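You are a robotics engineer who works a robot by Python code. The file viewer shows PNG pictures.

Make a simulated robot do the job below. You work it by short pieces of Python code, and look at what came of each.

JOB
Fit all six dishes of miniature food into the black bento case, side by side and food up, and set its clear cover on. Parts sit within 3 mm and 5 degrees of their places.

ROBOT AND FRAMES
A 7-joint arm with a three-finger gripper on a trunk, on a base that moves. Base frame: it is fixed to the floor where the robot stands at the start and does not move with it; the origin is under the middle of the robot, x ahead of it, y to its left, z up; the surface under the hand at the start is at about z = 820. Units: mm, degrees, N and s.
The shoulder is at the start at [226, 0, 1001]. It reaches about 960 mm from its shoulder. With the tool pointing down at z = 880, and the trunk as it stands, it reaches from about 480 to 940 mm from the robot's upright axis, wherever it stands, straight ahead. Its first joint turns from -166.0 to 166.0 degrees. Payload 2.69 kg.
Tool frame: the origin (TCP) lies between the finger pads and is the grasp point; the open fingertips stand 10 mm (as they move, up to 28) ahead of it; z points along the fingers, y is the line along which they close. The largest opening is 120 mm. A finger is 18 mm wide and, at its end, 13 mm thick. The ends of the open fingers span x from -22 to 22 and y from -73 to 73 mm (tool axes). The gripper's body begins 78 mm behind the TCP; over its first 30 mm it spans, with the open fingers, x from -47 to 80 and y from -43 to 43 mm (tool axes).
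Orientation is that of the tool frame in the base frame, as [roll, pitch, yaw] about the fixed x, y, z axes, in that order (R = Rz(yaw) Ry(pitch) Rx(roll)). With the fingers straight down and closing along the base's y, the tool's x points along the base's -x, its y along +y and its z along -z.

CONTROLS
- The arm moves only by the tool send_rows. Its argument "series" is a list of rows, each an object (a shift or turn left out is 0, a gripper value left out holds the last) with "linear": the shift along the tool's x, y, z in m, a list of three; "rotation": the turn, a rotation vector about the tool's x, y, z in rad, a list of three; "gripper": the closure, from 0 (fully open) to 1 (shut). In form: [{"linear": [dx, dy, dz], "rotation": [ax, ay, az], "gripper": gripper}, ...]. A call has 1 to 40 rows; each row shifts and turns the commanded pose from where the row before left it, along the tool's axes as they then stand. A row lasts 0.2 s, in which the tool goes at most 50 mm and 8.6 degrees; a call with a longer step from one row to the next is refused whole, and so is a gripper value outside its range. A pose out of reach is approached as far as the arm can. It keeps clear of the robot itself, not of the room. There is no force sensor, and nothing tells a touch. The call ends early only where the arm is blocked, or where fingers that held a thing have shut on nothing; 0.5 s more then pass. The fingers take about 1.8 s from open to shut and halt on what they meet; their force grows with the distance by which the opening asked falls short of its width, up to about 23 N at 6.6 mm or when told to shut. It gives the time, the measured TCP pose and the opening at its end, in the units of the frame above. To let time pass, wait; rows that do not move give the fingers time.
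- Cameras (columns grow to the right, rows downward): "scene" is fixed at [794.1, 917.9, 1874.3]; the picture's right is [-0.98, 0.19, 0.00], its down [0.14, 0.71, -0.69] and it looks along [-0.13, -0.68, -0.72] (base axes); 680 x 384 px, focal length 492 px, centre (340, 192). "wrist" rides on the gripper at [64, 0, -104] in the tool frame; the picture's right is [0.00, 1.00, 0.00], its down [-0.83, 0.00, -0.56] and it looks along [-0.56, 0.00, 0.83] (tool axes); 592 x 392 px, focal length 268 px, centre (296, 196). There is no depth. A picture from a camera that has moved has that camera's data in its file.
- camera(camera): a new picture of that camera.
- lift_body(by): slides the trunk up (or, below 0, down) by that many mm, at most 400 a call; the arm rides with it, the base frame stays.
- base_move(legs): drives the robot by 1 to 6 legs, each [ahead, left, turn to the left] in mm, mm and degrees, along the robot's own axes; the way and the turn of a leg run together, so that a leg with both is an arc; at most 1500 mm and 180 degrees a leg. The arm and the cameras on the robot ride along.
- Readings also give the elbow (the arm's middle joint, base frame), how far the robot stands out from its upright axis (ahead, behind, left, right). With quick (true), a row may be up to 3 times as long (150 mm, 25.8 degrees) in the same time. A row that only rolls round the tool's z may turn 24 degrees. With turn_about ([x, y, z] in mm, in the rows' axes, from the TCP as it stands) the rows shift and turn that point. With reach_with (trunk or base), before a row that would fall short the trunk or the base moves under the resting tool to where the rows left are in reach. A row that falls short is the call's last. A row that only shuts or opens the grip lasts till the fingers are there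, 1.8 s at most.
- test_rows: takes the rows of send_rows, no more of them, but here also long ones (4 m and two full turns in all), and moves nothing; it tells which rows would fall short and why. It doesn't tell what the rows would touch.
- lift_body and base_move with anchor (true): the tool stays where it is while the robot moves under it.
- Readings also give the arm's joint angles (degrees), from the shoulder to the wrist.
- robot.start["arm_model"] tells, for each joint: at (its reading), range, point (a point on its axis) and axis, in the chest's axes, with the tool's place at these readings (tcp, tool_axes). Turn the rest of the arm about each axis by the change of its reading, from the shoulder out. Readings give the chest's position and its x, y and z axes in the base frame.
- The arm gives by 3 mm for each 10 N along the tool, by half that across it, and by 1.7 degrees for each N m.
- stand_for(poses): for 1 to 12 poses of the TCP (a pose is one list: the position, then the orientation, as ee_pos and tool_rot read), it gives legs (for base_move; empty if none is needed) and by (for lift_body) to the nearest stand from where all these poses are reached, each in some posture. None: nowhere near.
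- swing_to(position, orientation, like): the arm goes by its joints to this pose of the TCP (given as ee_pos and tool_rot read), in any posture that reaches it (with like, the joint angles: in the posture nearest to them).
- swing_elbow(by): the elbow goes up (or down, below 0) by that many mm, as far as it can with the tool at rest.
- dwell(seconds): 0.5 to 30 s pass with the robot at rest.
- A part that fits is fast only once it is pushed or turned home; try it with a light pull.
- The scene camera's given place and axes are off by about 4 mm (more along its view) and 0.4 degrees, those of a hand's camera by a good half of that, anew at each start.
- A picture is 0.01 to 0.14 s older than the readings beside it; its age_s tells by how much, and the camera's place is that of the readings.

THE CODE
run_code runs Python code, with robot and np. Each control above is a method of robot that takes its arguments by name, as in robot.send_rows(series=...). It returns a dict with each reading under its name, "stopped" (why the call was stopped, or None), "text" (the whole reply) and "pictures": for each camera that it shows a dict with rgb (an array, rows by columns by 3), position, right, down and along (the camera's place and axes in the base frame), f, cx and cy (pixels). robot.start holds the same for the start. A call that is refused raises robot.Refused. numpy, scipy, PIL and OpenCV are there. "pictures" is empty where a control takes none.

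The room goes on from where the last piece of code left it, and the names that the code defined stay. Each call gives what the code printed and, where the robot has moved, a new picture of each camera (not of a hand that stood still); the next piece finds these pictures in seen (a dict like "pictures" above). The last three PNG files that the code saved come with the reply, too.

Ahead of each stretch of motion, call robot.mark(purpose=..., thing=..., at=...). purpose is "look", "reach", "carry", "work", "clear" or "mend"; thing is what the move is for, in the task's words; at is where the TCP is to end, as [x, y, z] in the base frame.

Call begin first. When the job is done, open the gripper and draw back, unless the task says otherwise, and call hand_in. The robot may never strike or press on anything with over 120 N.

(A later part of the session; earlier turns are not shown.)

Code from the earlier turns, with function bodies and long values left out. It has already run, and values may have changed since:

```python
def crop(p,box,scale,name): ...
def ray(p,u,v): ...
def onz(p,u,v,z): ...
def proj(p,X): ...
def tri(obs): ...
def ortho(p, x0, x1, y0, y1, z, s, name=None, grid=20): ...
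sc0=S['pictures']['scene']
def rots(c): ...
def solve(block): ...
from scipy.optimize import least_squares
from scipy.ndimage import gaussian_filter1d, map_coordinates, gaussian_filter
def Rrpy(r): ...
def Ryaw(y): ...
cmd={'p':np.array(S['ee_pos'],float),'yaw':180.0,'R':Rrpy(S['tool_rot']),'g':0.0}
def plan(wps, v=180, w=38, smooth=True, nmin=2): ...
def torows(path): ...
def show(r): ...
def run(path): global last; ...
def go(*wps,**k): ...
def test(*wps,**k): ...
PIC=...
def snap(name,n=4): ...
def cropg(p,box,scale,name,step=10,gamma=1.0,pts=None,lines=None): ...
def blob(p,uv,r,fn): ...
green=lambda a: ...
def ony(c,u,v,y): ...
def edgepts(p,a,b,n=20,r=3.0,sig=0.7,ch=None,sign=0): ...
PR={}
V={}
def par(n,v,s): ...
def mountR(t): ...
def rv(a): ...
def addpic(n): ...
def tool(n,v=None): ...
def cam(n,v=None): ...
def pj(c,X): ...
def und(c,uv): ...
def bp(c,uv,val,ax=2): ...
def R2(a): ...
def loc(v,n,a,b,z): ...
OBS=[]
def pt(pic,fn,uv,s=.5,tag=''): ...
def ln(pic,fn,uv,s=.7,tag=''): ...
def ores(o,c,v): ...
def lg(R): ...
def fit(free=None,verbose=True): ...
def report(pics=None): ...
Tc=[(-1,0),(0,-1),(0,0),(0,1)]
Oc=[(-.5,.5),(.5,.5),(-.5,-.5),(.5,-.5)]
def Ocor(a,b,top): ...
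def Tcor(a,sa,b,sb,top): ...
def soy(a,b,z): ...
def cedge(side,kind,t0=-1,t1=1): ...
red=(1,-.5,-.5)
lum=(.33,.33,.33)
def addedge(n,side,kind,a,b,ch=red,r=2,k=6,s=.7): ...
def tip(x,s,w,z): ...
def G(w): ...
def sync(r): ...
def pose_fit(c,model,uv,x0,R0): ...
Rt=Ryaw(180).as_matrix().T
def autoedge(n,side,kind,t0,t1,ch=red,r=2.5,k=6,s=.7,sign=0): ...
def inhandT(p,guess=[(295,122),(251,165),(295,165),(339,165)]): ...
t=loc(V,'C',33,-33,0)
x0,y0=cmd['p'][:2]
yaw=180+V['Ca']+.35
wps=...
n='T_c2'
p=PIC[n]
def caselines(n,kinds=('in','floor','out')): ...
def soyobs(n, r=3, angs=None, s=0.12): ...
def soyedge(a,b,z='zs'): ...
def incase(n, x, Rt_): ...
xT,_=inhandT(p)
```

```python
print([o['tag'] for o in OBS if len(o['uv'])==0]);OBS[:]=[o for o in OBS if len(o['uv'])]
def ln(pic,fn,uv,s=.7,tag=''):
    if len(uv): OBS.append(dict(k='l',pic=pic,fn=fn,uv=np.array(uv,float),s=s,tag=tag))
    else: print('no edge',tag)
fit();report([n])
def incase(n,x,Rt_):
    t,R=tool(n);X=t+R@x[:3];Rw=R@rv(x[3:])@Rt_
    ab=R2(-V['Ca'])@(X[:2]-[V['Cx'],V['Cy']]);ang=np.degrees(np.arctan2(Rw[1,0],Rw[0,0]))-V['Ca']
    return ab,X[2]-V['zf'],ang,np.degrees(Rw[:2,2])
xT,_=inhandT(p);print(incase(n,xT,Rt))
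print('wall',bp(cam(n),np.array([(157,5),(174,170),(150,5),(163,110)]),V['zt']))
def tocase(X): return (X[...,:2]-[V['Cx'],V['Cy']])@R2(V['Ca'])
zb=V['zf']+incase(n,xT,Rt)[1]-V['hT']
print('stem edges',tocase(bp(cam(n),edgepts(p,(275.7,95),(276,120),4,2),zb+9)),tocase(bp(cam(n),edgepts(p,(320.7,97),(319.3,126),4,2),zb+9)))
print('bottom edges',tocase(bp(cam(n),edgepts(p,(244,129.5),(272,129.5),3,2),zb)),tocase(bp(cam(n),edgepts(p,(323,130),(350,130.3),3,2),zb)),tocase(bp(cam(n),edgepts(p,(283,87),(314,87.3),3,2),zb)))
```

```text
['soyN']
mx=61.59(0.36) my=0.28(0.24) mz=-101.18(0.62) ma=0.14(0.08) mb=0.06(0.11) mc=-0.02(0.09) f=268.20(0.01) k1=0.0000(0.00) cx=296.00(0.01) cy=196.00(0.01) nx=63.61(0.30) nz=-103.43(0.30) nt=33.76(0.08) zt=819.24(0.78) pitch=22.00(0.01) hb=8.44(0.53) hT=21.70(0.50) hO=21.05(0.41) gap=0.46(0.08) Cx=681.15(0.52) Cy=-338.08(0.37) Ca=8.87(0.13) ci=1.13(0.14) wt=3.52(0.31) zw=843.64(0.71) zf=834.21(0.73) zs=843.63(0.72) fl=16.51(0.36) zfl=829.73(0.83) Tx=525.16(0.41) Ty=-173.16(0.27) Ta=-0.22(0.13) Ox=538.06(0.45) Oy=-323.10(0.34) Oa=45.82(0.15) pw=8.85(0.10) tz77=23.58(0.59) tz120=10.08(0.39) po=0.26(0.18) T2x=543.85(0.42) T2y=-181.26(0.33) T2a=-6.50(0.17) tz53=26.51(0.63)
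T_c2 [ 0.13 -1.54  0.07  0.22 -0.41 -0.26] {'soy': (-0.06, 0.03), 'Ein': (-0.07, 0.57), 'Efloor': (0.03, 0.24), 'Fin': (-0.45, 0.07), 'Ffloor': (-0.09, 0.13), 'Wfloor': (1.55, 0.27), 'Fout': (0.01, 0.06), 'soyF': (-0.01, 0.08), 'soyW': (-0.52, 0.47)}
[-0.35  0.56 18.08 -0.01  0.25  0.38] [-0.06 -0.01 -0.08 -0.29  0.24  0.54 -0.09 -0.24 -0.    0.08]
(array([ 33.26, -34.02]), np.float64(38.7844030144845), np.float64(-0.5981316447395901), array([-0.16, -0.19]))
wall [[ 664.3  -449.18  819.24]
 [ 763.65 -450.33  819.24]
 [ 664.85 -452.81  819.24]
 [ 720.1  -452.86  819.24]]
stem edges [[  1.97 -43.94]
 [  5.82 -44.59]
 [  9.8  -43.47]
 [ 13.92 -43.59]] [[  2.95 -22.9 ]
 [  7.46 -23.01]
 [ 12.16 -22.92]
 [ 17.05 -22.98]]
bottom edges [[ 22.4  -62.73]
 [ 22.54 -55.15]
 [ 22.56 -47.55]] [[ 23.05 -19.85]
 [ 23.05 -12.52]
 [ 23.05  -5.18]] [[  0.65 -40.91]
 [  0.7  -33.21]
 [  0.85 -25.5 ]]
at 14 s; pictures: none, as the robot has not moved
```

```python
OBS[:]=[o for o in OBS if not(o['pic']==n and o['tag']=='Wfloor')]
fit(verbose=False)
ab,h,ang,tl=incase(n,xT,Rt);print(ab,h,ang,V['ci'],V['gap'])
def corr(n,x,Rt_,tab,tang):
    ab,h,ang,tl=incase(n,x,Rt_);da=(tang-ang+180)%360-180
    t,R=tool(n);off=(R@x[:3])[:2]
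    d=R2(V['Ca'])@(np.array(tab)-ab)-(R2(da)@off-off)
    print('now',ab,round(h,2),round(ang,2),tl,'shift',d,round(da,2))
    return cmd['p'][0]+d[0],cmd['p'][1]+d[1],cmd['yaw']+da,h
x,y,yaw,h=corr(n,xT,Rt,(33.6,-33.2),0)
go((x,y,cmd['p'][2]-(h-V['hT'])+10.7,yaw,cmd['g']),v=25)
n='T_c3';p=snap(n);addpic(n)
for k in 'xyzabc': V[f'{n}.{k}']=V[f'T_c2.{k}']
soyobs(n)
for a in [('E','in',-.7,.9,lum,2.5,8,.5),('E','floor',-.7,.9,lum,2.5,8,.7),('F','in',.85,.96,lum,2,3,.4),('F','floor',.8,.95,lum,2,3,.4)]: autoedge(n,*a)
fit(verbose=False);report([n]);xT,_=inhandT(p);corr(n,xT,Rt,(33.6,-33.2),0)
cropg(p,(200,0,560,200),4,'c.png',gamma=.5,lines=caselines(n))
```

```text
[ 33.37 -34.08] 38.27662076536808 -0.47038650213634803 0.7162533580828426 0.45200902907744284
now [ 33.37 -34.08] 38.28 -0.47 [-0.13 -0.15] shift [0.1 0.9] 0.47
{'stopped': None, 'time_s': 14.6, 'ee_pos': [719.0, -364.4, 885.4], 'tool_rot': [-180.0, 0.3, -170.7], 'gripper_width': 59.2, 'joint angles': [-0.1, 101.3, 86.7, 72.0, 80.5, 96.5, 98.0], 'elbow': [578.3, -36.9, 1072.7], 'chest position': [127.4, -0.6, 1001.8]}
T_c3 [ 719.  -364.4  885.4] [-180.     0.3 -170.7] 59.2 [ 655.1 -376.3  988.1]
soy [ 699.85 -391.24    7.52] 0.04326686393512426
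T_c3 [ 0.04 -0.3  -0.32  0.09 -0.32 -0.02] {'soy': (-0.01, 0.03), 'Ein': (-0.18, 0.49), 'Efloor': (0.14, 0.15), 'Fin': (-0.32, 0.14), 'Ffloor': (0.21, 0.82)}
[-0.39  0.57 18.15 -0.05  0.01  0.38] [ 0.02 -0.    0.04 -0.13 -0.1   0.28  0.03 -0.15 -0.02  0.  ]
now [ 34.04 -32.45] 31.68 0.15 [-0.31 -0.14] shift [-0.32 -0.81] -0.15
at 15 s; pictures: scene, wrist, c.png
```

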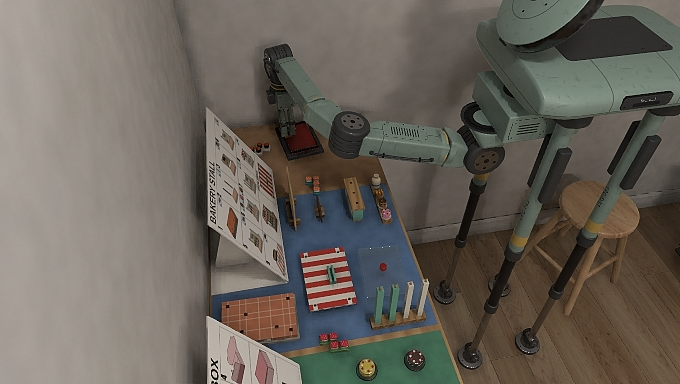

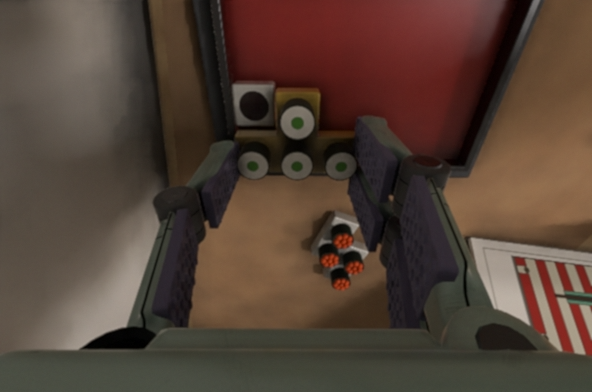

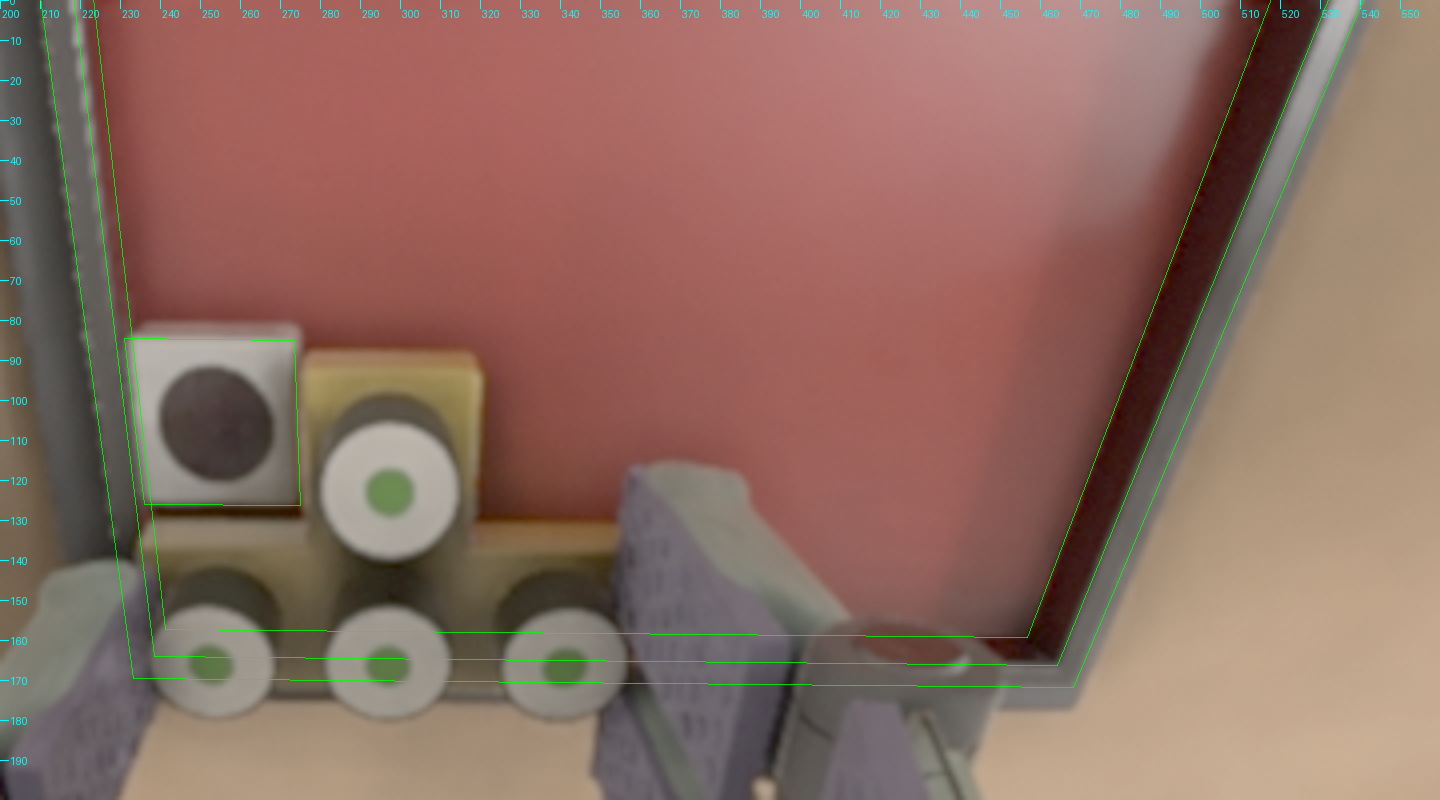

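```python
x,y,yaw,h=corr(n,xT,Rt,(33.3,-33.0),0)
z=cmd['p'][2]
run(np.array([[x,y,z,yaw,cmd['g']],[x,y,z-1,yaw,cmd['g']],[x,y,z-3,yaw,cmd['g']],[x,y,z-5,yaw,cmd['g']]]))
def Tmeas(name,prev):
    global n,p,xT
    n=name;p=snap(n);addpic(n)
    for k in 'xyzabc': V[f'{n}.{k}']=V[f'{prev}.{k}']
    soyobs(n)
    for a in [('E','in',-.7,.9,lum,2.5,8,.5),('E','floor',-.7,.9,lum,2.5,8,.7),('F','in',.85,.95,lum,2,3,.4),('F','floor',.83,.93,lum,2,3,.4)]: autoedge(n,*a)
    fit(verbose=False);report([n]);xT,_=inhandT(p);corr(n,xT,Rt,(33.6,-33.4),0)
    cropg(p,(200,0,560,200),4,'c.png',gamma=.5,lines=caselines(n))
Tmeas('T_c4','T_c3')
```

```text
now [ 34.04 -32.45] 31.68 0.15 [-0.31 -0.14] shift [-0.65 -0.66] -0.15
{'stopped': None, 'time_s': 15.9, 'ee_pos': [717.4, -366.6, 879.8], 'tool_rot': [-180.0, 0.3, -170.7], 'gripper_width': 59.2, 'joint angles': [-0.1, 100.9, 87.0, 72.3, 80.7, 96.1, 97.9], 'elbow': [578.8, -32.6, 1071.2], 'chest position': [127.4, -0.6, 1001.8]}
T_c4 [ 717.4 -366.6  879.8] [-180.     0.3 -170.7] 59.2 [ 654.1 -378.3  983.5]
soy [ 699.49 -389.99    7.46] 0.03884764546546311
T_c4 [ 0.1  -0.67  0.13  0.13 -0.33  0.11] {'soy': (0.0, 0.01), 'Ein': (-0.16, 0.5), 'Efloor': (0.21, 0.17), 'Fin': (-0.45, 0.05), 'Ffloor': (0.63, 0.72)}
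[-0.47  0.55 18.3   0.01 -0.32  0.46] [-0.06  0.01 -0.09 -0.36  0.23  0.66 -0.08 -0.31  0.   -0.11]
now [ 33.64 -33.28] 26.95 0.12 [-0.64 -0.17] shift [-0.02 -0.13] -0.12
at 16 s; pictures: scene, wrist, c.png
```

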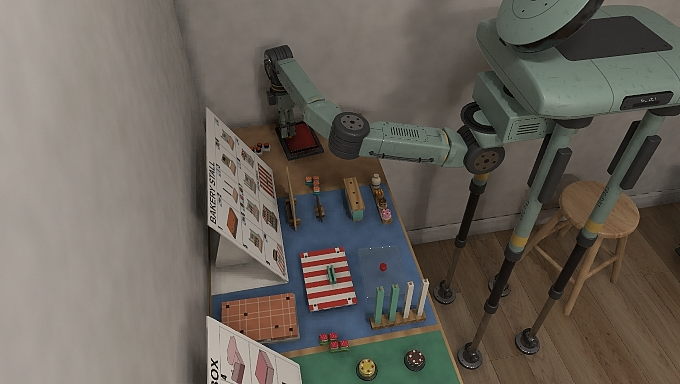

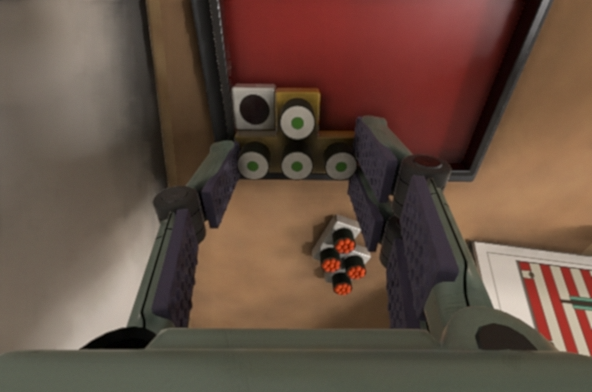

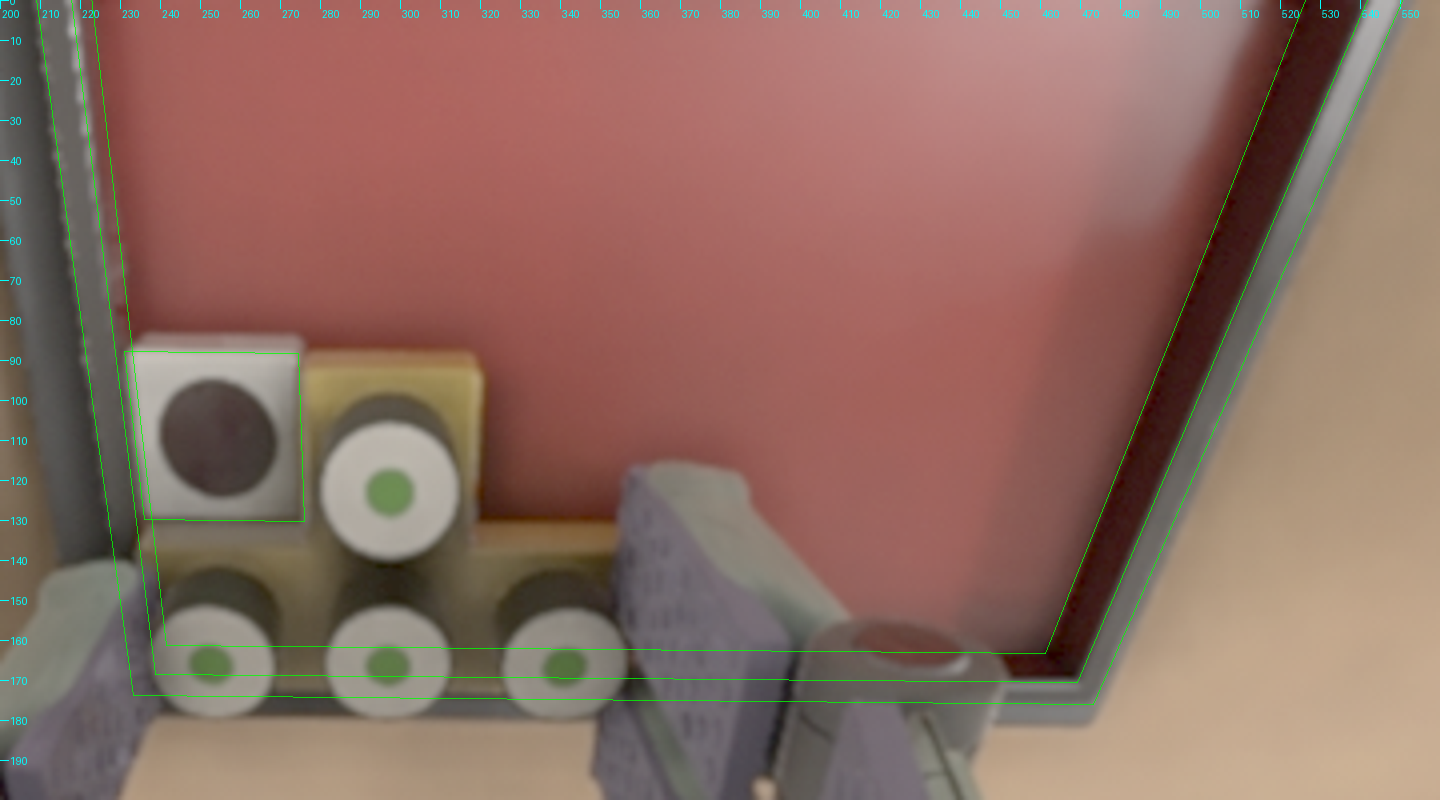

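```python
x,y,z=cmd['p'];yaw=cmd['yaw'];g=cmd['g'];zT=z-5.3
run(np.array([[x,y,z-2.5,yaw,g],[x,y,z-4.5,yaw,g],[x,y,zT,yaw,g],[x,y,zT,yaw,g],[x,y,zT,yaw,G(66)]]))
Tmeas('T_r','T_c4')
```

```text
{'stopped': None, 'time_s': 17.1, 'ee_pos': [717.4, -365.3, 875.4], 'tool_rot': [-180.0, 0.3, -170.7], 'gripper_width': 66.0, 'joint angles': [-0.2, 100.6, 87.2, 72.5, 81.0, 95.7, 97.8], 'elbow': [580.8, -34.1, 1072.6], 'chest position': [127.4, -0.6, 1001.8]}
T_r [ 717.4 -365.3  875.4] [-180.     0.3 -170.7] 66.0 [ 655.7 -377.1  978.4]
soy [ 699.77 -390.67    7.47] 0.04287023770274448
T_r [ 0.02 -0.32  0.13  0.1  -0.25  0.19] {'soy': (-0.0, 0.01), 'Ein': (-0.08, 0.39), 'Efloor': (0.11, 0.16), 'Fin': (-0.05, 0.54), 'Ffloor': (0.03, 0.5)}
[-0.43  0.5  18.23 -0.12  0.44  0.39] [-0.04 -0.02 -0.06 -0.02  0.18  0.03 -0.08  0.01 -0.04  0.15]
now [ 33.56 -33.01] 21.67 0.3 [ 0.2  -0.15] shift [ 0.09 -0.37] -0.3
at 17 s; pictures: scene, wrist, c.png
```

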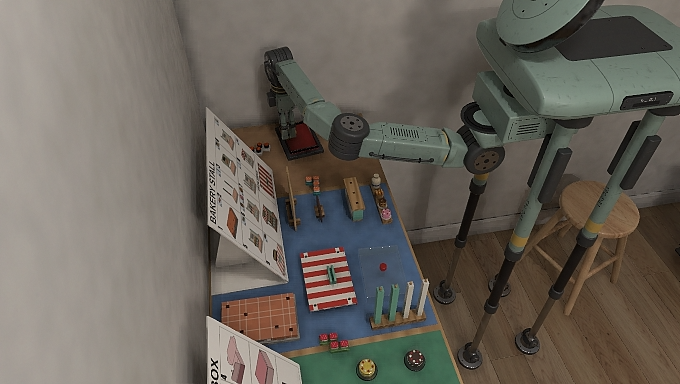

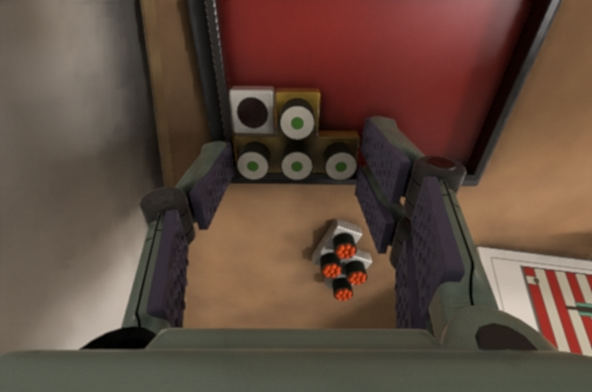

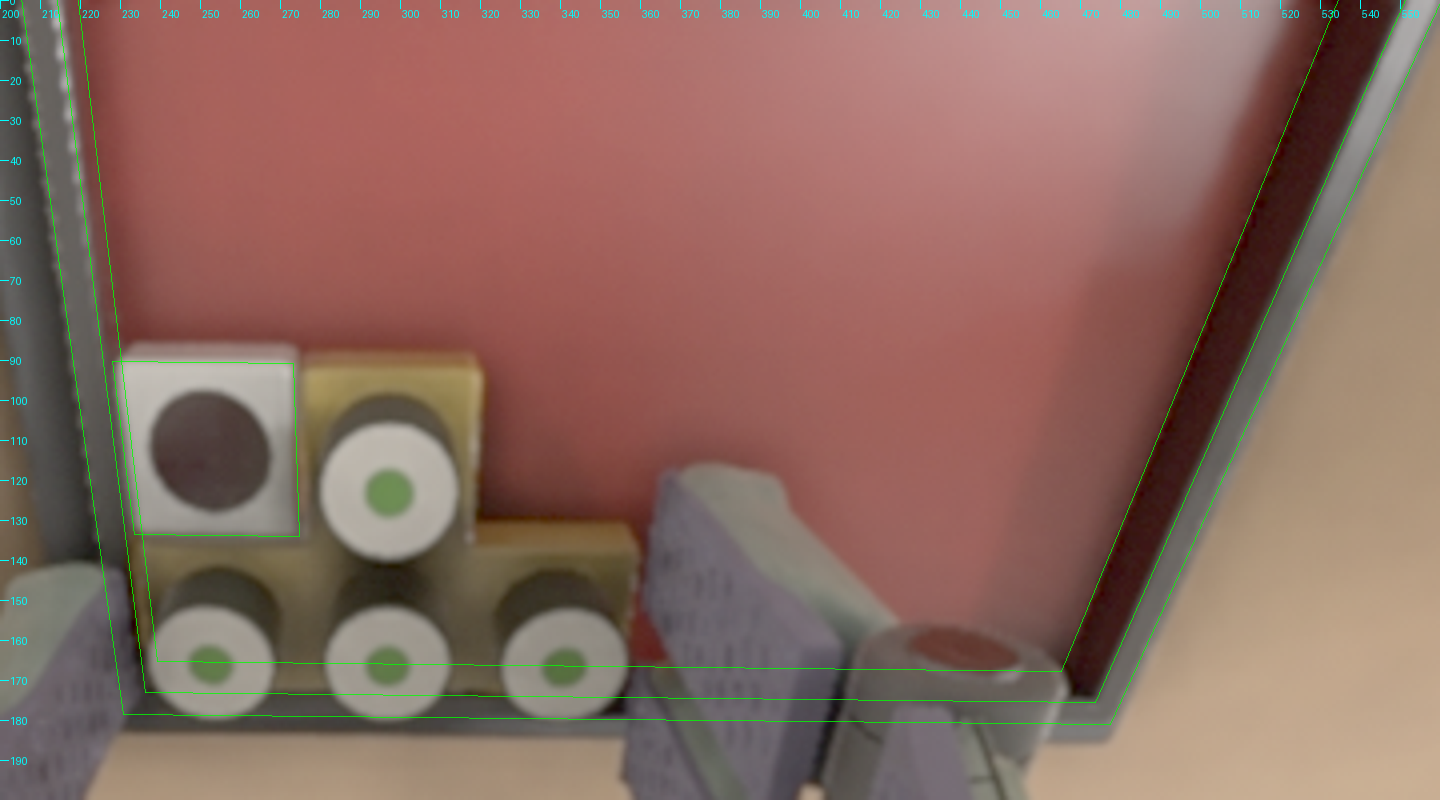

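```python
# placed dishes: pose in the case frame
def cl(v,nm,a,b,z):
    ab=R2(v[nm+'_t'])@[a,b];return loc(v,'C',v[nm+'_a']+ab[0],v[nm+'_b']+ab[1],v['zf']+z)
for k,v,s in [('T_a',33.5,1),('T_b',-33,1),('T_t',0,2)]: par(k,v,s)
def Tdot(c): return lambda v:cl(v,'T',c[0]*22,c[1]*22,v['hT'])
def Tobs(n,cells=Tc,r=12):
    for c_ in cells: pt(n,Tdot(c_),blob(PIC[n],pj(cam(n),Tdot(c_)(V)),r,green),.12,'Tp')
Tobs('T_r');fit()
x,y,z=cmd['p'];yaw=cmd['yaw']
robot.mark(purpose='reach',thing='dish of pink mochi',at=[V['Ox'],V['Oy'],860.5])
yO=180+V['Oa']
go((x,y,905,yaw,G(66)),(x-30,y+10,915,yaw+6,G(64)),(V['Ox']+15,V['Oy'],905,yO,G(54)),(V['Ox'],V['Oy']+.5,882,yO,G(54)),v=140)
p=snap('O_p');crop(p,(0,0,592,392),2,'a.png')
```

```text
mx=61.80(0.34) my=0.23(0.20) mz=-100.96(0.62) ma=0.10(0.07) mb=-0.05(0.09) mc=0.00(0.07) f=268.20(0.01) k1=0.0000(0.00) cx=296.00(0.01) cy=196.00(0.01) nx=63.67(0.27) nz=-103.44(0.27) nt=33.78(0.07) zt=819.33(0.72) pitch=22.00(0.01) hb=8.38(0.43) hT=21.61(0.28) hO=20.96(0.32) gap=0.48(0.08) Cx=680.44(0.39) Cy=-337.65(0.24) Ca=8.73(0.09) ci=0.64(0.12) wt=3.60(0.30) zw=844.18(0.65) zf=835.00(0.66) zs=844.45(0.66) fl=15.81(0.28) zfl=829.82(0.79) Tx=525.35(0.39) Ty=-173.22(0.26) Ta=-0.28(0.12) Ox=538.09(0.40) Oy=-323.09(0.32) Oa=45.75(0.14) pw=8.84(0.10) tz77=23.53(0.59) tz120=10.09(0.39) po=0.22(0.18) T2x=543.97(0.41) T2y=-181.38(0.32) T2a=-6.53(0.16) tz53=26.45(0.62) T_a=33.59(0.12) T_b=-33.01(0.08) T_t=0.25(0.12)
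{'stopped': None, 'time_s': 19.9, 'ee_pos': [538.2, -323.4, 882.7], 'tool_rot': [179.9, 0.1, -134.2], 'gripper_width': 53.9, 'joint angles': [-11.9, 106.3, 83.3, 111.4, 72.3, 90.1, 33.8], 'elbow': [570.7, 38.2, 1105.4], 'chest position': [127.4, -0.6, 1001.8]}
O_p [ 538.2 -323.4  882.7] [ 179.9    0.1 -134.2] 53.9 [ 494.  -370.4  985.3]
at 20 s; pictures: scene, wrist, a.png
```

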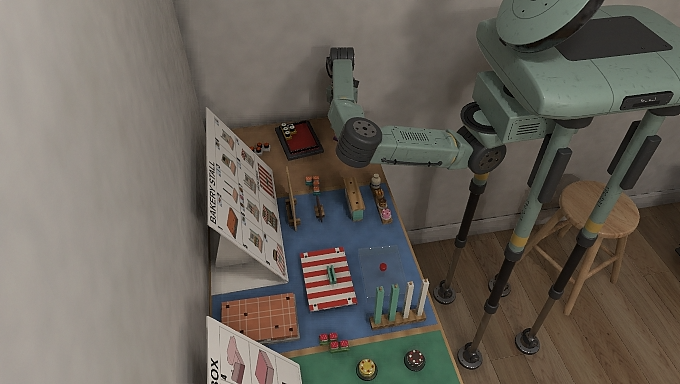

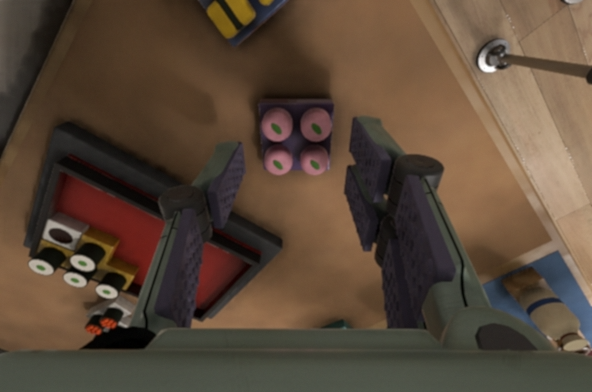

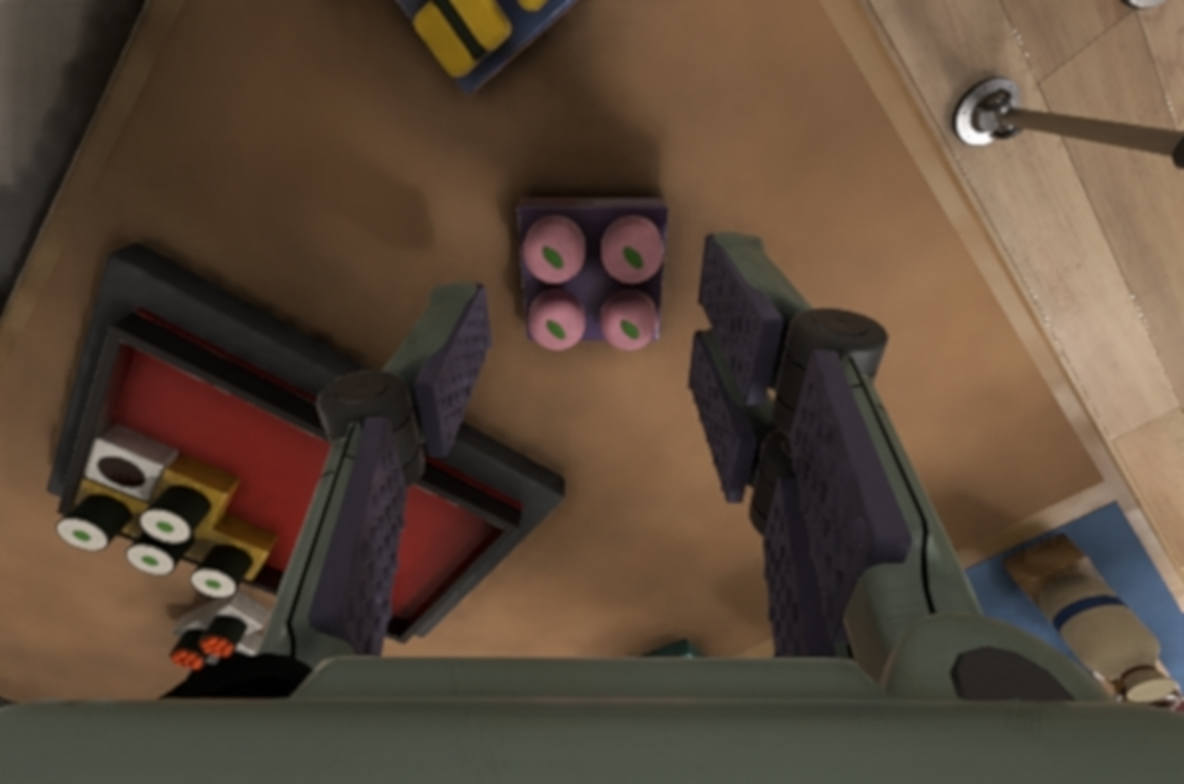

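```python
n='O_p';addpic(n)
def Odot(c): return lambda v:loc(v,'O',c[0]*22,c[1]*22,v['zt']+v['hO'])
for c_ in Oc: pt(n,Odot(c_),blob(p,pj(cam(n),Odot(c_)(V)),10,green),.15,'O')
Tobs(n,r=7);soyobs(n,s=.2)
for a in [('N','in',-.9,-.2),('N','in',.6,.9),('W','floor',-.7,-.1),('N','flb',-.9,-.2),('N','flb',.5,.9),('E','in',-.8,.5)]: autoedge(n,*a)
fit();report([n])
ws=np.array([119.9,77.5,53.1])/2;zs=np.array([V['tz120'],V['tz77'],V['tz53']])
cf=least_squares(lambda x:np.hypot(ws-x[0],zs-x[1])-x[2],[14,-40,66]).x
def tipz(w): return cf[1]+np.sqrt(cf[2]**2-(w/2-cf[0])**2)
print(cf,[(w,round(tipz(w),2)) for w in (66,59.2,45,38,30,16)])
zg=858.7+tipz(38)-tipz(59.2)-.4
x,y=V['Ox']-V[n+'.x'],V['Oy']-V[n+'.y'];yO=180+V['Oa']
path=plan([(x,y,zg,yO,cmd['g'])],v=50)
run(np.vstack([path,path[-1],[*path[-1][:4],G(31)]]))
p=snap('O_g'); cropg(p,(200,90,400,240),6,'a.png',gamma=.6)
def inhand(p,cells,guess,R0=Rt,fn=green,r=12):
    M=np.array([[a*22,b*22,0] for a,b in cells],float);c=cam('tool')
    uv=np.array([blob(p,a,r,fn) for a in pj(c,np.array(guess[:3])+M@R0.T)])
    x,res=pose_fit(c,M,uv,guess[:3],R0);print(x,res);return x
xO=inhand(p,Oc,[0,0,19.5])
```

```text
soy [ 700.07 -389.9     7.21] 0.2469854847175637
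mx=61.70(0.31) my=0.34(0.19) mz=-101.03(0.60) ma=0.15(0.06) mb=-0.01(0.08) mc=0.01(0.07) f=268.20(0.01) k1=0.0000(0.00) cx=296.00(0.01) cy=196.00(0.01) nx=63.72(0.26) nz=-103.41(0.26) nt=33.77(0.07) zt=819.20(0.66) pitch=22.00(0.01) hb=8.69(0.40) hT=21.87(0.17) hO=21.33(0.27) gap=0.48(0.08) Cx=680.56(0.35) Cy=-337.71(0.22) Ca=8.72(0.09) ci=0.65(0.09) wt=3.60(0.30) zw=844.05(0.63) zf=834.91(0.64) zs=844.52(0.64) fl=15.95(0.24) zfl=829.83(0.76) Tx=525.27(0.36) Ty=-173.16(0.24) Ta=-0.27(0.12) Ox=537.97(0.33) Oy=-322.94(0.24) Oa=45.82(0.12) pw=8.84(0.10) tz77=23.55(0.58) tz120=10.09(0.39) po=0.24(0.17) T2x=543.88(0.37) T2y=-181.27(0.30) T2a=-6.54(0.16) tz53=26.47(0.62) T_a=33.56(0.10) T_b=-32.97(0.07) T_t=0.27(0.10)
O_p [-0.19 -0.92  0.1   0.03  0.06  0.14] {'O': (-0.01, 0.09), 'Tp': (-0.01, 0.05), 'soy': (0.01, 0.04), 'Nin': (-0.03, 0.27), 'Wfloor': (-0.09, 0.5), 'Nflb': (-0.18, 0.46), 'Ein': (0.6, 0.1)}
[ 19.42 -30.31  57.23] [(66, np.float64(25.28)), (59.2, np.float64(26.0)), (45, np.float64(26.83)), (38, np.float64(26.91)), (30, np.float64(26.74)), (16, np.float64(25.76))]
{'stopped': None, 'time_s': 22.4, 'ee_pos': [539.3, -322.5, 859.6], 'tool_rot': [179.8, 0.1, -134.3], 'gripper_width': 38.8, 'joint angles': [-11.9, 104.8, 85.6, 112.3, 74.6, 88.4, 33.5], 'elbow': [575.0, 39.3, 1093.5], 'chest position': [127.4, -0.6, 1001.8]}
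O_g [ 539.3 -322.5  859.6] [ 179.8    0.1 -134.3] 38.8 [ 495.2 -371.5  963.2]
[ 0.53 -0.13 18.79  0.09 -0.46  0.01] [ 0.02 -0.88  0.05  0.72  0.24  0.94 -0.34 -0.78  0.03 -0.15]
at 22 s; pictures: scene, wrist, a.png
```

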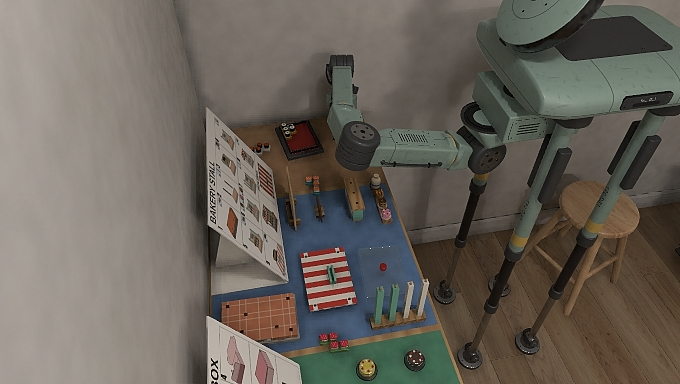

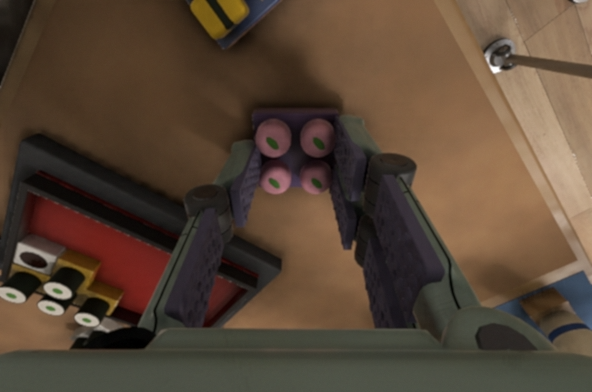

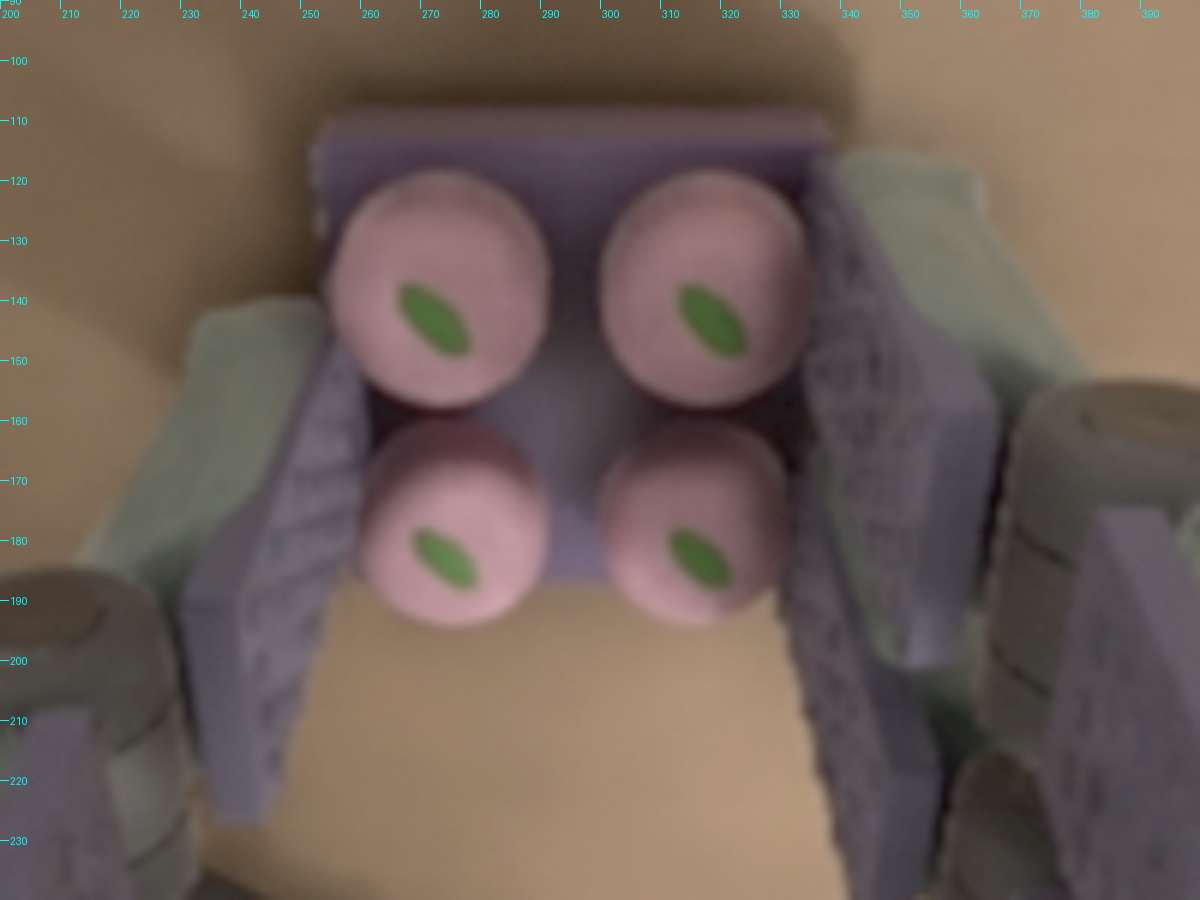

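```python
def target(x,R0,tab,tang,near):
    # TCP x,y,yaw that puts the held dish's origin at tab / tang in the case frame
    Rh=Ryaw(0).as_matrix()@rv(x[3:])@R0;a0=np.degrees(np.arctan2(Rh[1,0],Rh[0,0]))
    yaw=V['Ca']+tang-a0;yaw+=360*np.round((near-yaw)/360)
    t=loc(V,'C',*tab,0)-Ryaw(yaw).apply(x[:3]);return t[0],t[1],yaw
tx,ty,tyaw=target(xO,Rt,(-22.4,-44.4),0,189);print(tx,ty,tyaw)
zpl=zg+V['zf']-V['zt']
x,y,z=cmd['p'];yaw=cmd['yaw'];g=cmd['g']
robot.mark(purpose='carry',thing='dish of pink mochi',at=[tx,ty,zpl])
def chain(*segs):
    # several planned stretches as one path
    keep=dict(cmd);out=[]
    for wps,k in segs:
        pa=plan(wps,**k);out.append(pa);q=pa[-1];cmd.update(p=q[:3].copy(),yaw=q[3],g=q[4])
    cmd.update(keep);return np.vstack(out)
def plan2(wps,ramp=0.4,w=38):
    # wps: (x,y,z,yaw,grip,speed) ; one eased path with a speed per leg
    Q=np.array([[*cmd['p'],cmd['yaw'],cmd['g']]]+[list(q[:5]) for q in wps],float);d=np.diff(Q,axis=0)
    T=np.maximum(np.maximum(np.linalg.norm(d[:,:3],axis=1)/np.array([q[5] for q in wps]),abs(d[:,3])/w),1e-3)
    t=np.r_[0,np.cumsum(T)];n=max(3,int(np.ceil((t[-1]+ramp)/0.2)));t=t*(n*0.2-ramp)/t[-1]
    out=np.array([[np.interp(k*0.2-np.linspace(0,ramp,21),t,Q[:,j]).mean() for j in range(5)] for k in range(1,n+1)]);out[-1]=Q[-1];return out
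run(plan2([(x,y,z+10,yaw,g,25),(x+5,y,890,yaw-2,g,90),(x+35,y-12,902,yaw-14,g,120),(tx-8,ty+4,902,tyaw,g,110),(tx,ty+.5,895,tyaw,g,40),(tx,ty+.5,zpl+12,tyaw,g,20)]))
n='O_c';p=snap(n);addpic(n);xO=inhand(p,Oc,xO)
cropg(p,(100,0,592,260),3,'a.png',gamma=.55,step=20,lines=caselines(n))
```

```text
665.6422318789828 -384.78168769104894 188.7265390525693
{'stopped': None, 'time_s': 25.6, 'ee_pos': [666.5, -384.1, 886.9], 'tool_rot': [-180.0, 0.0, -171.4], 'gripper_width': 38.8, 'joint angles': [0.2, 101.9, 85.8, 80.1, 78.9, 96.1, 90.1], 'elbow': [581.4, -39.4, 1074.3], 'chest position': [127.4, -0.6, 1001.8]}
O_c [ 666.5 -384.1  886.9] [-180.     0.  -171.4] 38.8 [ 603.4 -394.9  990.1]
[ 0.73 -0.2  18.4  -0.34  0.05  0.05] [ 0.33 -0.04 -0.52  0.04 -0.33 -0.08  0.52  0.1  -0.11  0.02]
at 26 s; pictures: scene, wrist, a.png
```

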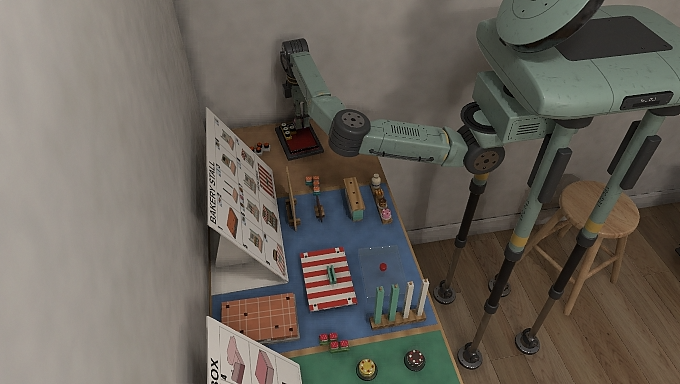

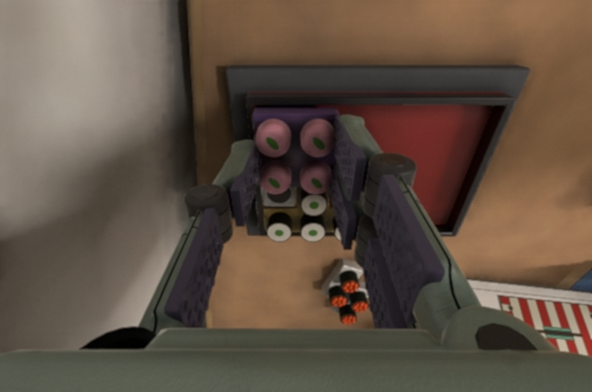

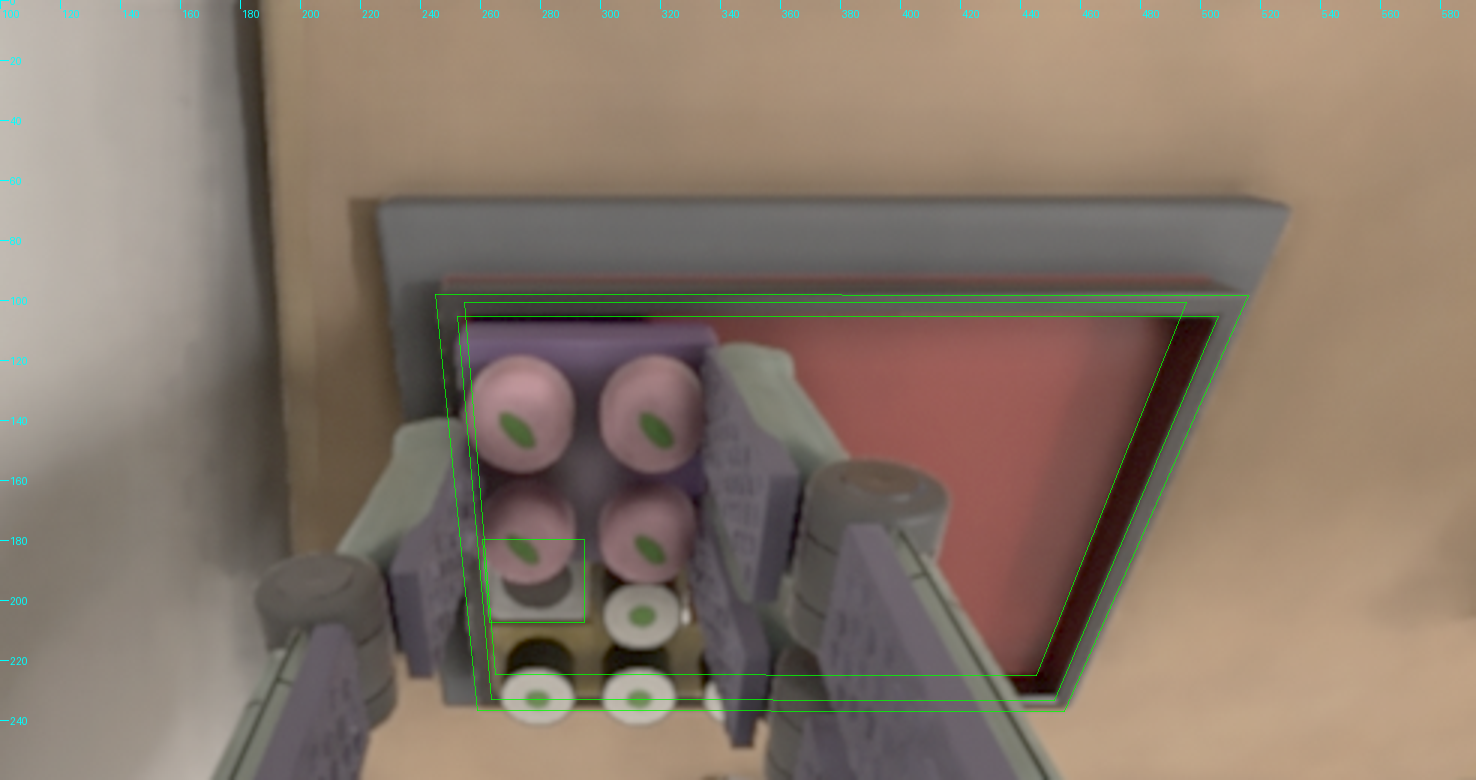

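```python
def Oobs(n):
    Tobs(n,Tc[:3],r=7);fit(lambda k:k.startswith(n+'.'),False)
    for a in [('N','in',0,.8,red,2.5,8,.4),('N','in',-.9,-.55,lum,2,4,.5),('E','in',-.9,.9,lum,2.5,8,.5),('E','floor',-.7,.9,lum,2.5,8,.7),('N','flb',-.9,.9,red,2.5,8,.9)]: autoedge(n,*a)
    fit(verbose=False);report([n])
Oobs(n);fit()
x,y,yaw,h=corr(n,xO,Rt,(-22.2,-44.3),0)
c=cam(n);zb=V['zf']+h-V['hO']
print(tocase(bp(c,edgepts(p,(260,112.5),(330,113),5,2.5,ch=lum),zb+9)))
print(tocase(bp(c,edgepts(p,(252,117),(253.5,134),3,2.5,ch=lum),zb+9)))
cropg(p,(230,85,360,245),7,'a.png',gamma=.5)
```

```text
O_c [ 0.39 -0.26  0.13  0.06  0.02  0.01] {'Tp': (-0.01, 0.04), 'Nin': (0.01, 0.16), 'Ein': (0.05, 0.09), 'Efloor': (0.05, 0.13), 'Nflb': (-0.13, 0.11)}
mx=61.68(0.31) my=0.31(0.18) mz=-101.03(0.60) ma=0.14(0.06) mb=0.00(0.08) mc=0.00(0.07) f=268.20(0.01) k1=0.0000(0.00) cx=296.00(0.01) cy=196.00(0.01) nx=63.71(0.25) nz=-103.40(0.25) nt=33.77(0.06) zt=819.27(0.65) pitch=22.00(0.01) hb=8.64(0.39) hT=21.87(0.16) hO=21.26(0.24) gap=0.48(0.08) Cx=680.59(0.34) Cy=-337.70(0.21) Ca=8.70(0.08) ci=0.62(0.08) wt=3.60(0.30) zw=843.99(0.63) zf=834.87(0.63) zs=844.47(0.63) fl=16.06(0.18) zfl=829.91(0.74) Tx=525.24(0.35) Ty=-173.14(0.24) Ta=-0.27(0.12) Ox=537.97(0.33) Oy=-322.92(0.24) Oa=45.83(0.12) pw=8.84(0.10) tz77=23.56(0.58) tz120=10.10(0.39) po=0.23(0.17) T2x=543.87(0.37) T2y=-181.25(0.29) T2a=-6.54(0.16) tz53=26.47(0.62) T_a=33.55(0.09) T_b=-32.95(0.06) T_t=0.31(0.09)
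now [-22.21 -44.3 ] 33.78 -0.01 [ 0.12 -0.38] shift [ 0.01 -0.  ] 0.01
[[-43.94 -44.58]
 [-43.05 -27.4 ]]
[[-41.97 -65.86]
 [-37.67 -66.03]]
at 26 s; pictures: a.png
```

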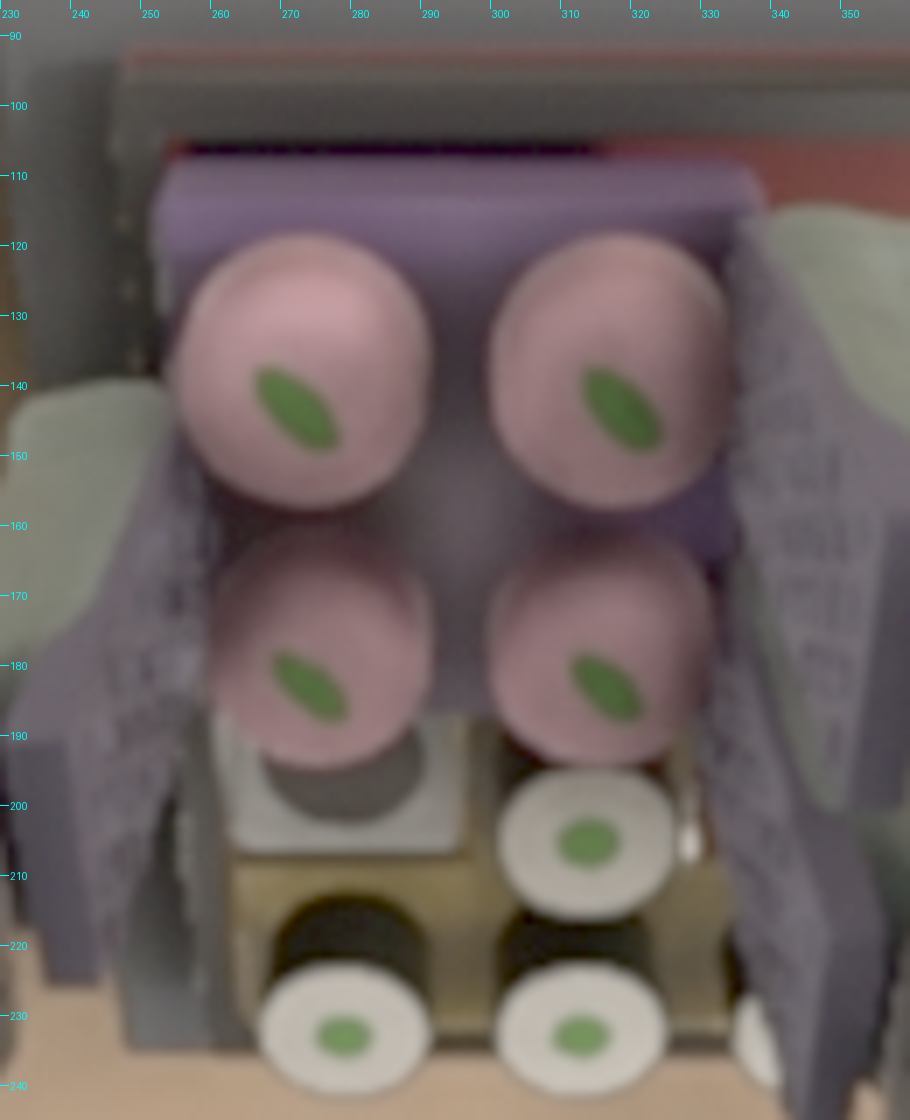

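```python
z=cmd['p'][2]
run(plan2([(x,y,z-12.0,yaw,cmd['g'],14)]))
n='O_d';p=snap(n);addpic(n);xO=inhand(p,Oc,xO);Oobs(n)
x,y,yaw,h=corr(n,xO,Rt,(-22.6,-44.7),0)
cropg(p,(230,85,360,260),6,'a.png',gamma=.5)
```

```text
{'stopped': None, 'time_s': 27.3, 'ee_pos': [667.7, -384.3, 875.1], 'tool_rot': [-180.0, 0.0, -171.4], 'gripper_width': 38.8, 'joint angles': [0.1, 101.1, 86.5, 80.7, 79.6, 95.1, 89.9], 'elbow': [578.6, -36.9, 1068.9], 'chest position': [127.4, -0.6, 1001.8]}
O_d [ 667.7 -384.3  875.1] [-180.     0.  -171.4] 38.8 [ 602.6 -396.1  977.7]
[ 0.64 -0.22 18.6  -0.19 -0.22  0.03] [ 0.33  0.22 -0.54 -0.17 -0.41 -0.35  0.62  0.32 -0.06 -0.07]
O_d [ 0.4  -0.63  0.08 -0.01 -0.05  0.01] {'Tp': (0.0, 0.03), 'Nin': (0.09, 0.14), 'Ein': (0.01, 0.09), 'Efloor': (0.04, 0.13), 'Nflb': (-0.28, 0.18)}
now [-22.2  -44.69] 21.55 0.02 [-0.24 -0.21] shift [-0.39 -0.07] -0.02
at 27 s; pictures: scene, wrist, a.png
```

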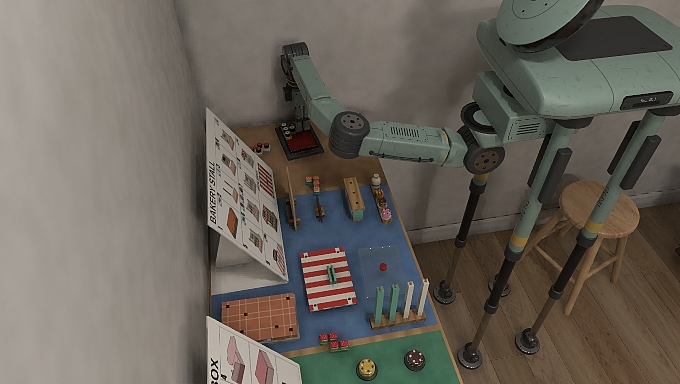

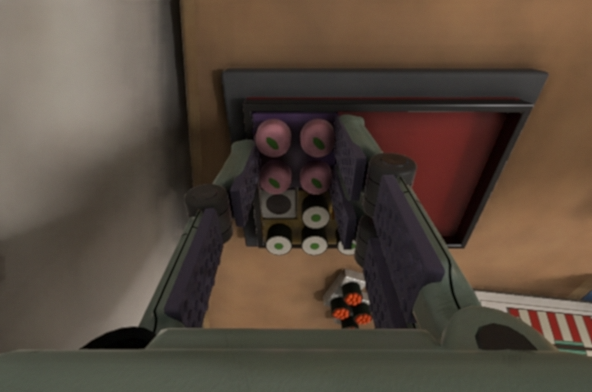

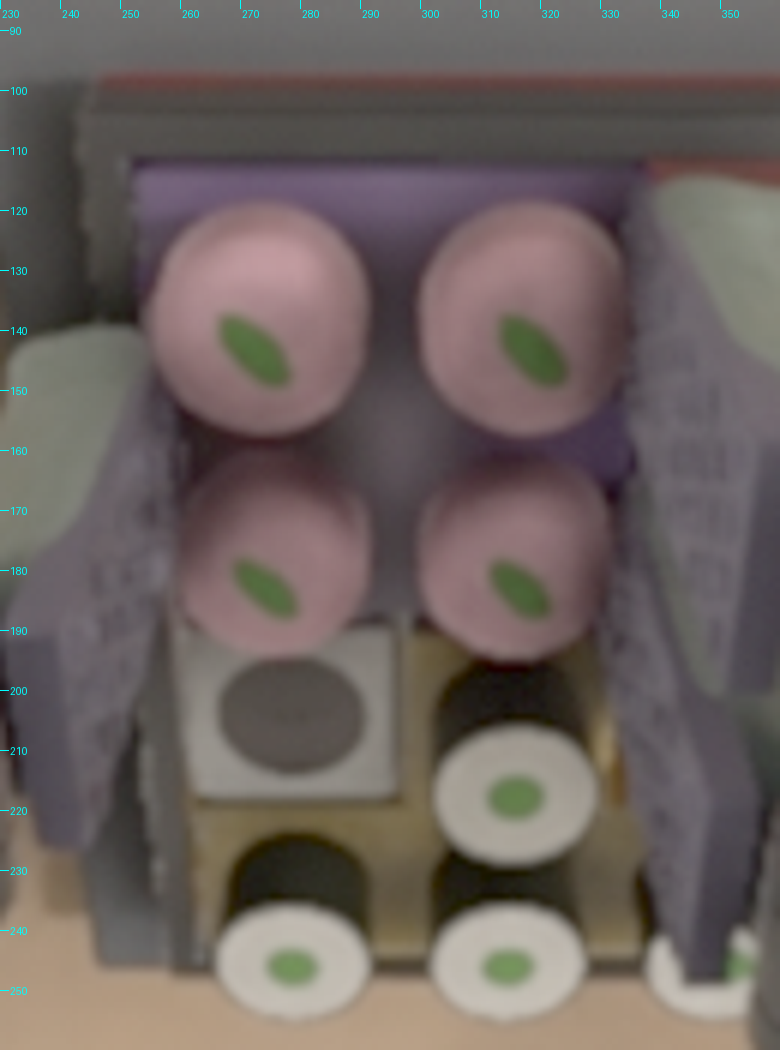

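```python
for k,v,s in [('O_a',-22.2,1),('O_b',-44.7,1),('O_t',0,2)]: par(k,v,s)
def Opdot(c): return lambda v:cl(v,'O',c[0]*22,c[1]*22,v['hO'])
def Opobs(n,cells=Oc,r=10):
    for c_ in cells: pt(n,Opdot(c_),blob(PIC[n],pj(cam(n),Opdot(c_)(V)),r,green),.18,'Op')
def orth(n,x0,x1,y0,y1,z,s,name,grid=10,gamma=.7):
    c=cam(n);q=dict(rgb=(255*(PIC[n]['rgb']/255.)**gamma).astype(np.uint8),position=c['o'],right=c['R'][:,0],down=c['R'][:,1],along=c['R'][:,2],f=c['f'],cx=c['cx'],cy=c['cy'])
    ortho(q,x0,x1,y0,y1,z,s,name,grid);return q
c=cam('T_p')
print(bp(c,np.array([(332.5,262),(403,268.7)]),V['zt']),bp(c,np.array([(344.5,290.5),(371,292.7),(396.3,295.3),(339.5,306.5)]),V['zt']+21))
orth('T_h',600,800,-200,40,V['zt'],5,'a.png')
def cq(n):
    c=cam(n);return dict(position=c['o'],right=c['R'][:,0],down=c['R'][:,1],along=c['R'][:,2],f=c['f'],cx=c['cx'],cy=c['cy'])
print('menu top corner',tri([(cq('start'),369,304),(sc0,190+388/4,80+347/4)]))
print('sign corner',tri([(cq('start'),385.5,214.5),(cq('T_c'),474,224)]))
```

```text
[[ 644.41 -142.79  819.36]
 [ 652.49  -79.32  819.36]] [[ 655.62 -134.18  840.36]
 [ 658.31 -111.68  840.36]
 [ 661.57  -89.8   840.36]
 [ 677.69 -136.35  840.36]]
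menu top corner (array([746.75, -89.34, 937.32]), [array([-0.3,  0.5]), array([0.2, 0.2])])
sign corner (array([671.71, -45.41, 816.69]), [array([ 0. , -0.5]), array([-0. ,  0.9])])
at 27 s; pictures: a.png
```

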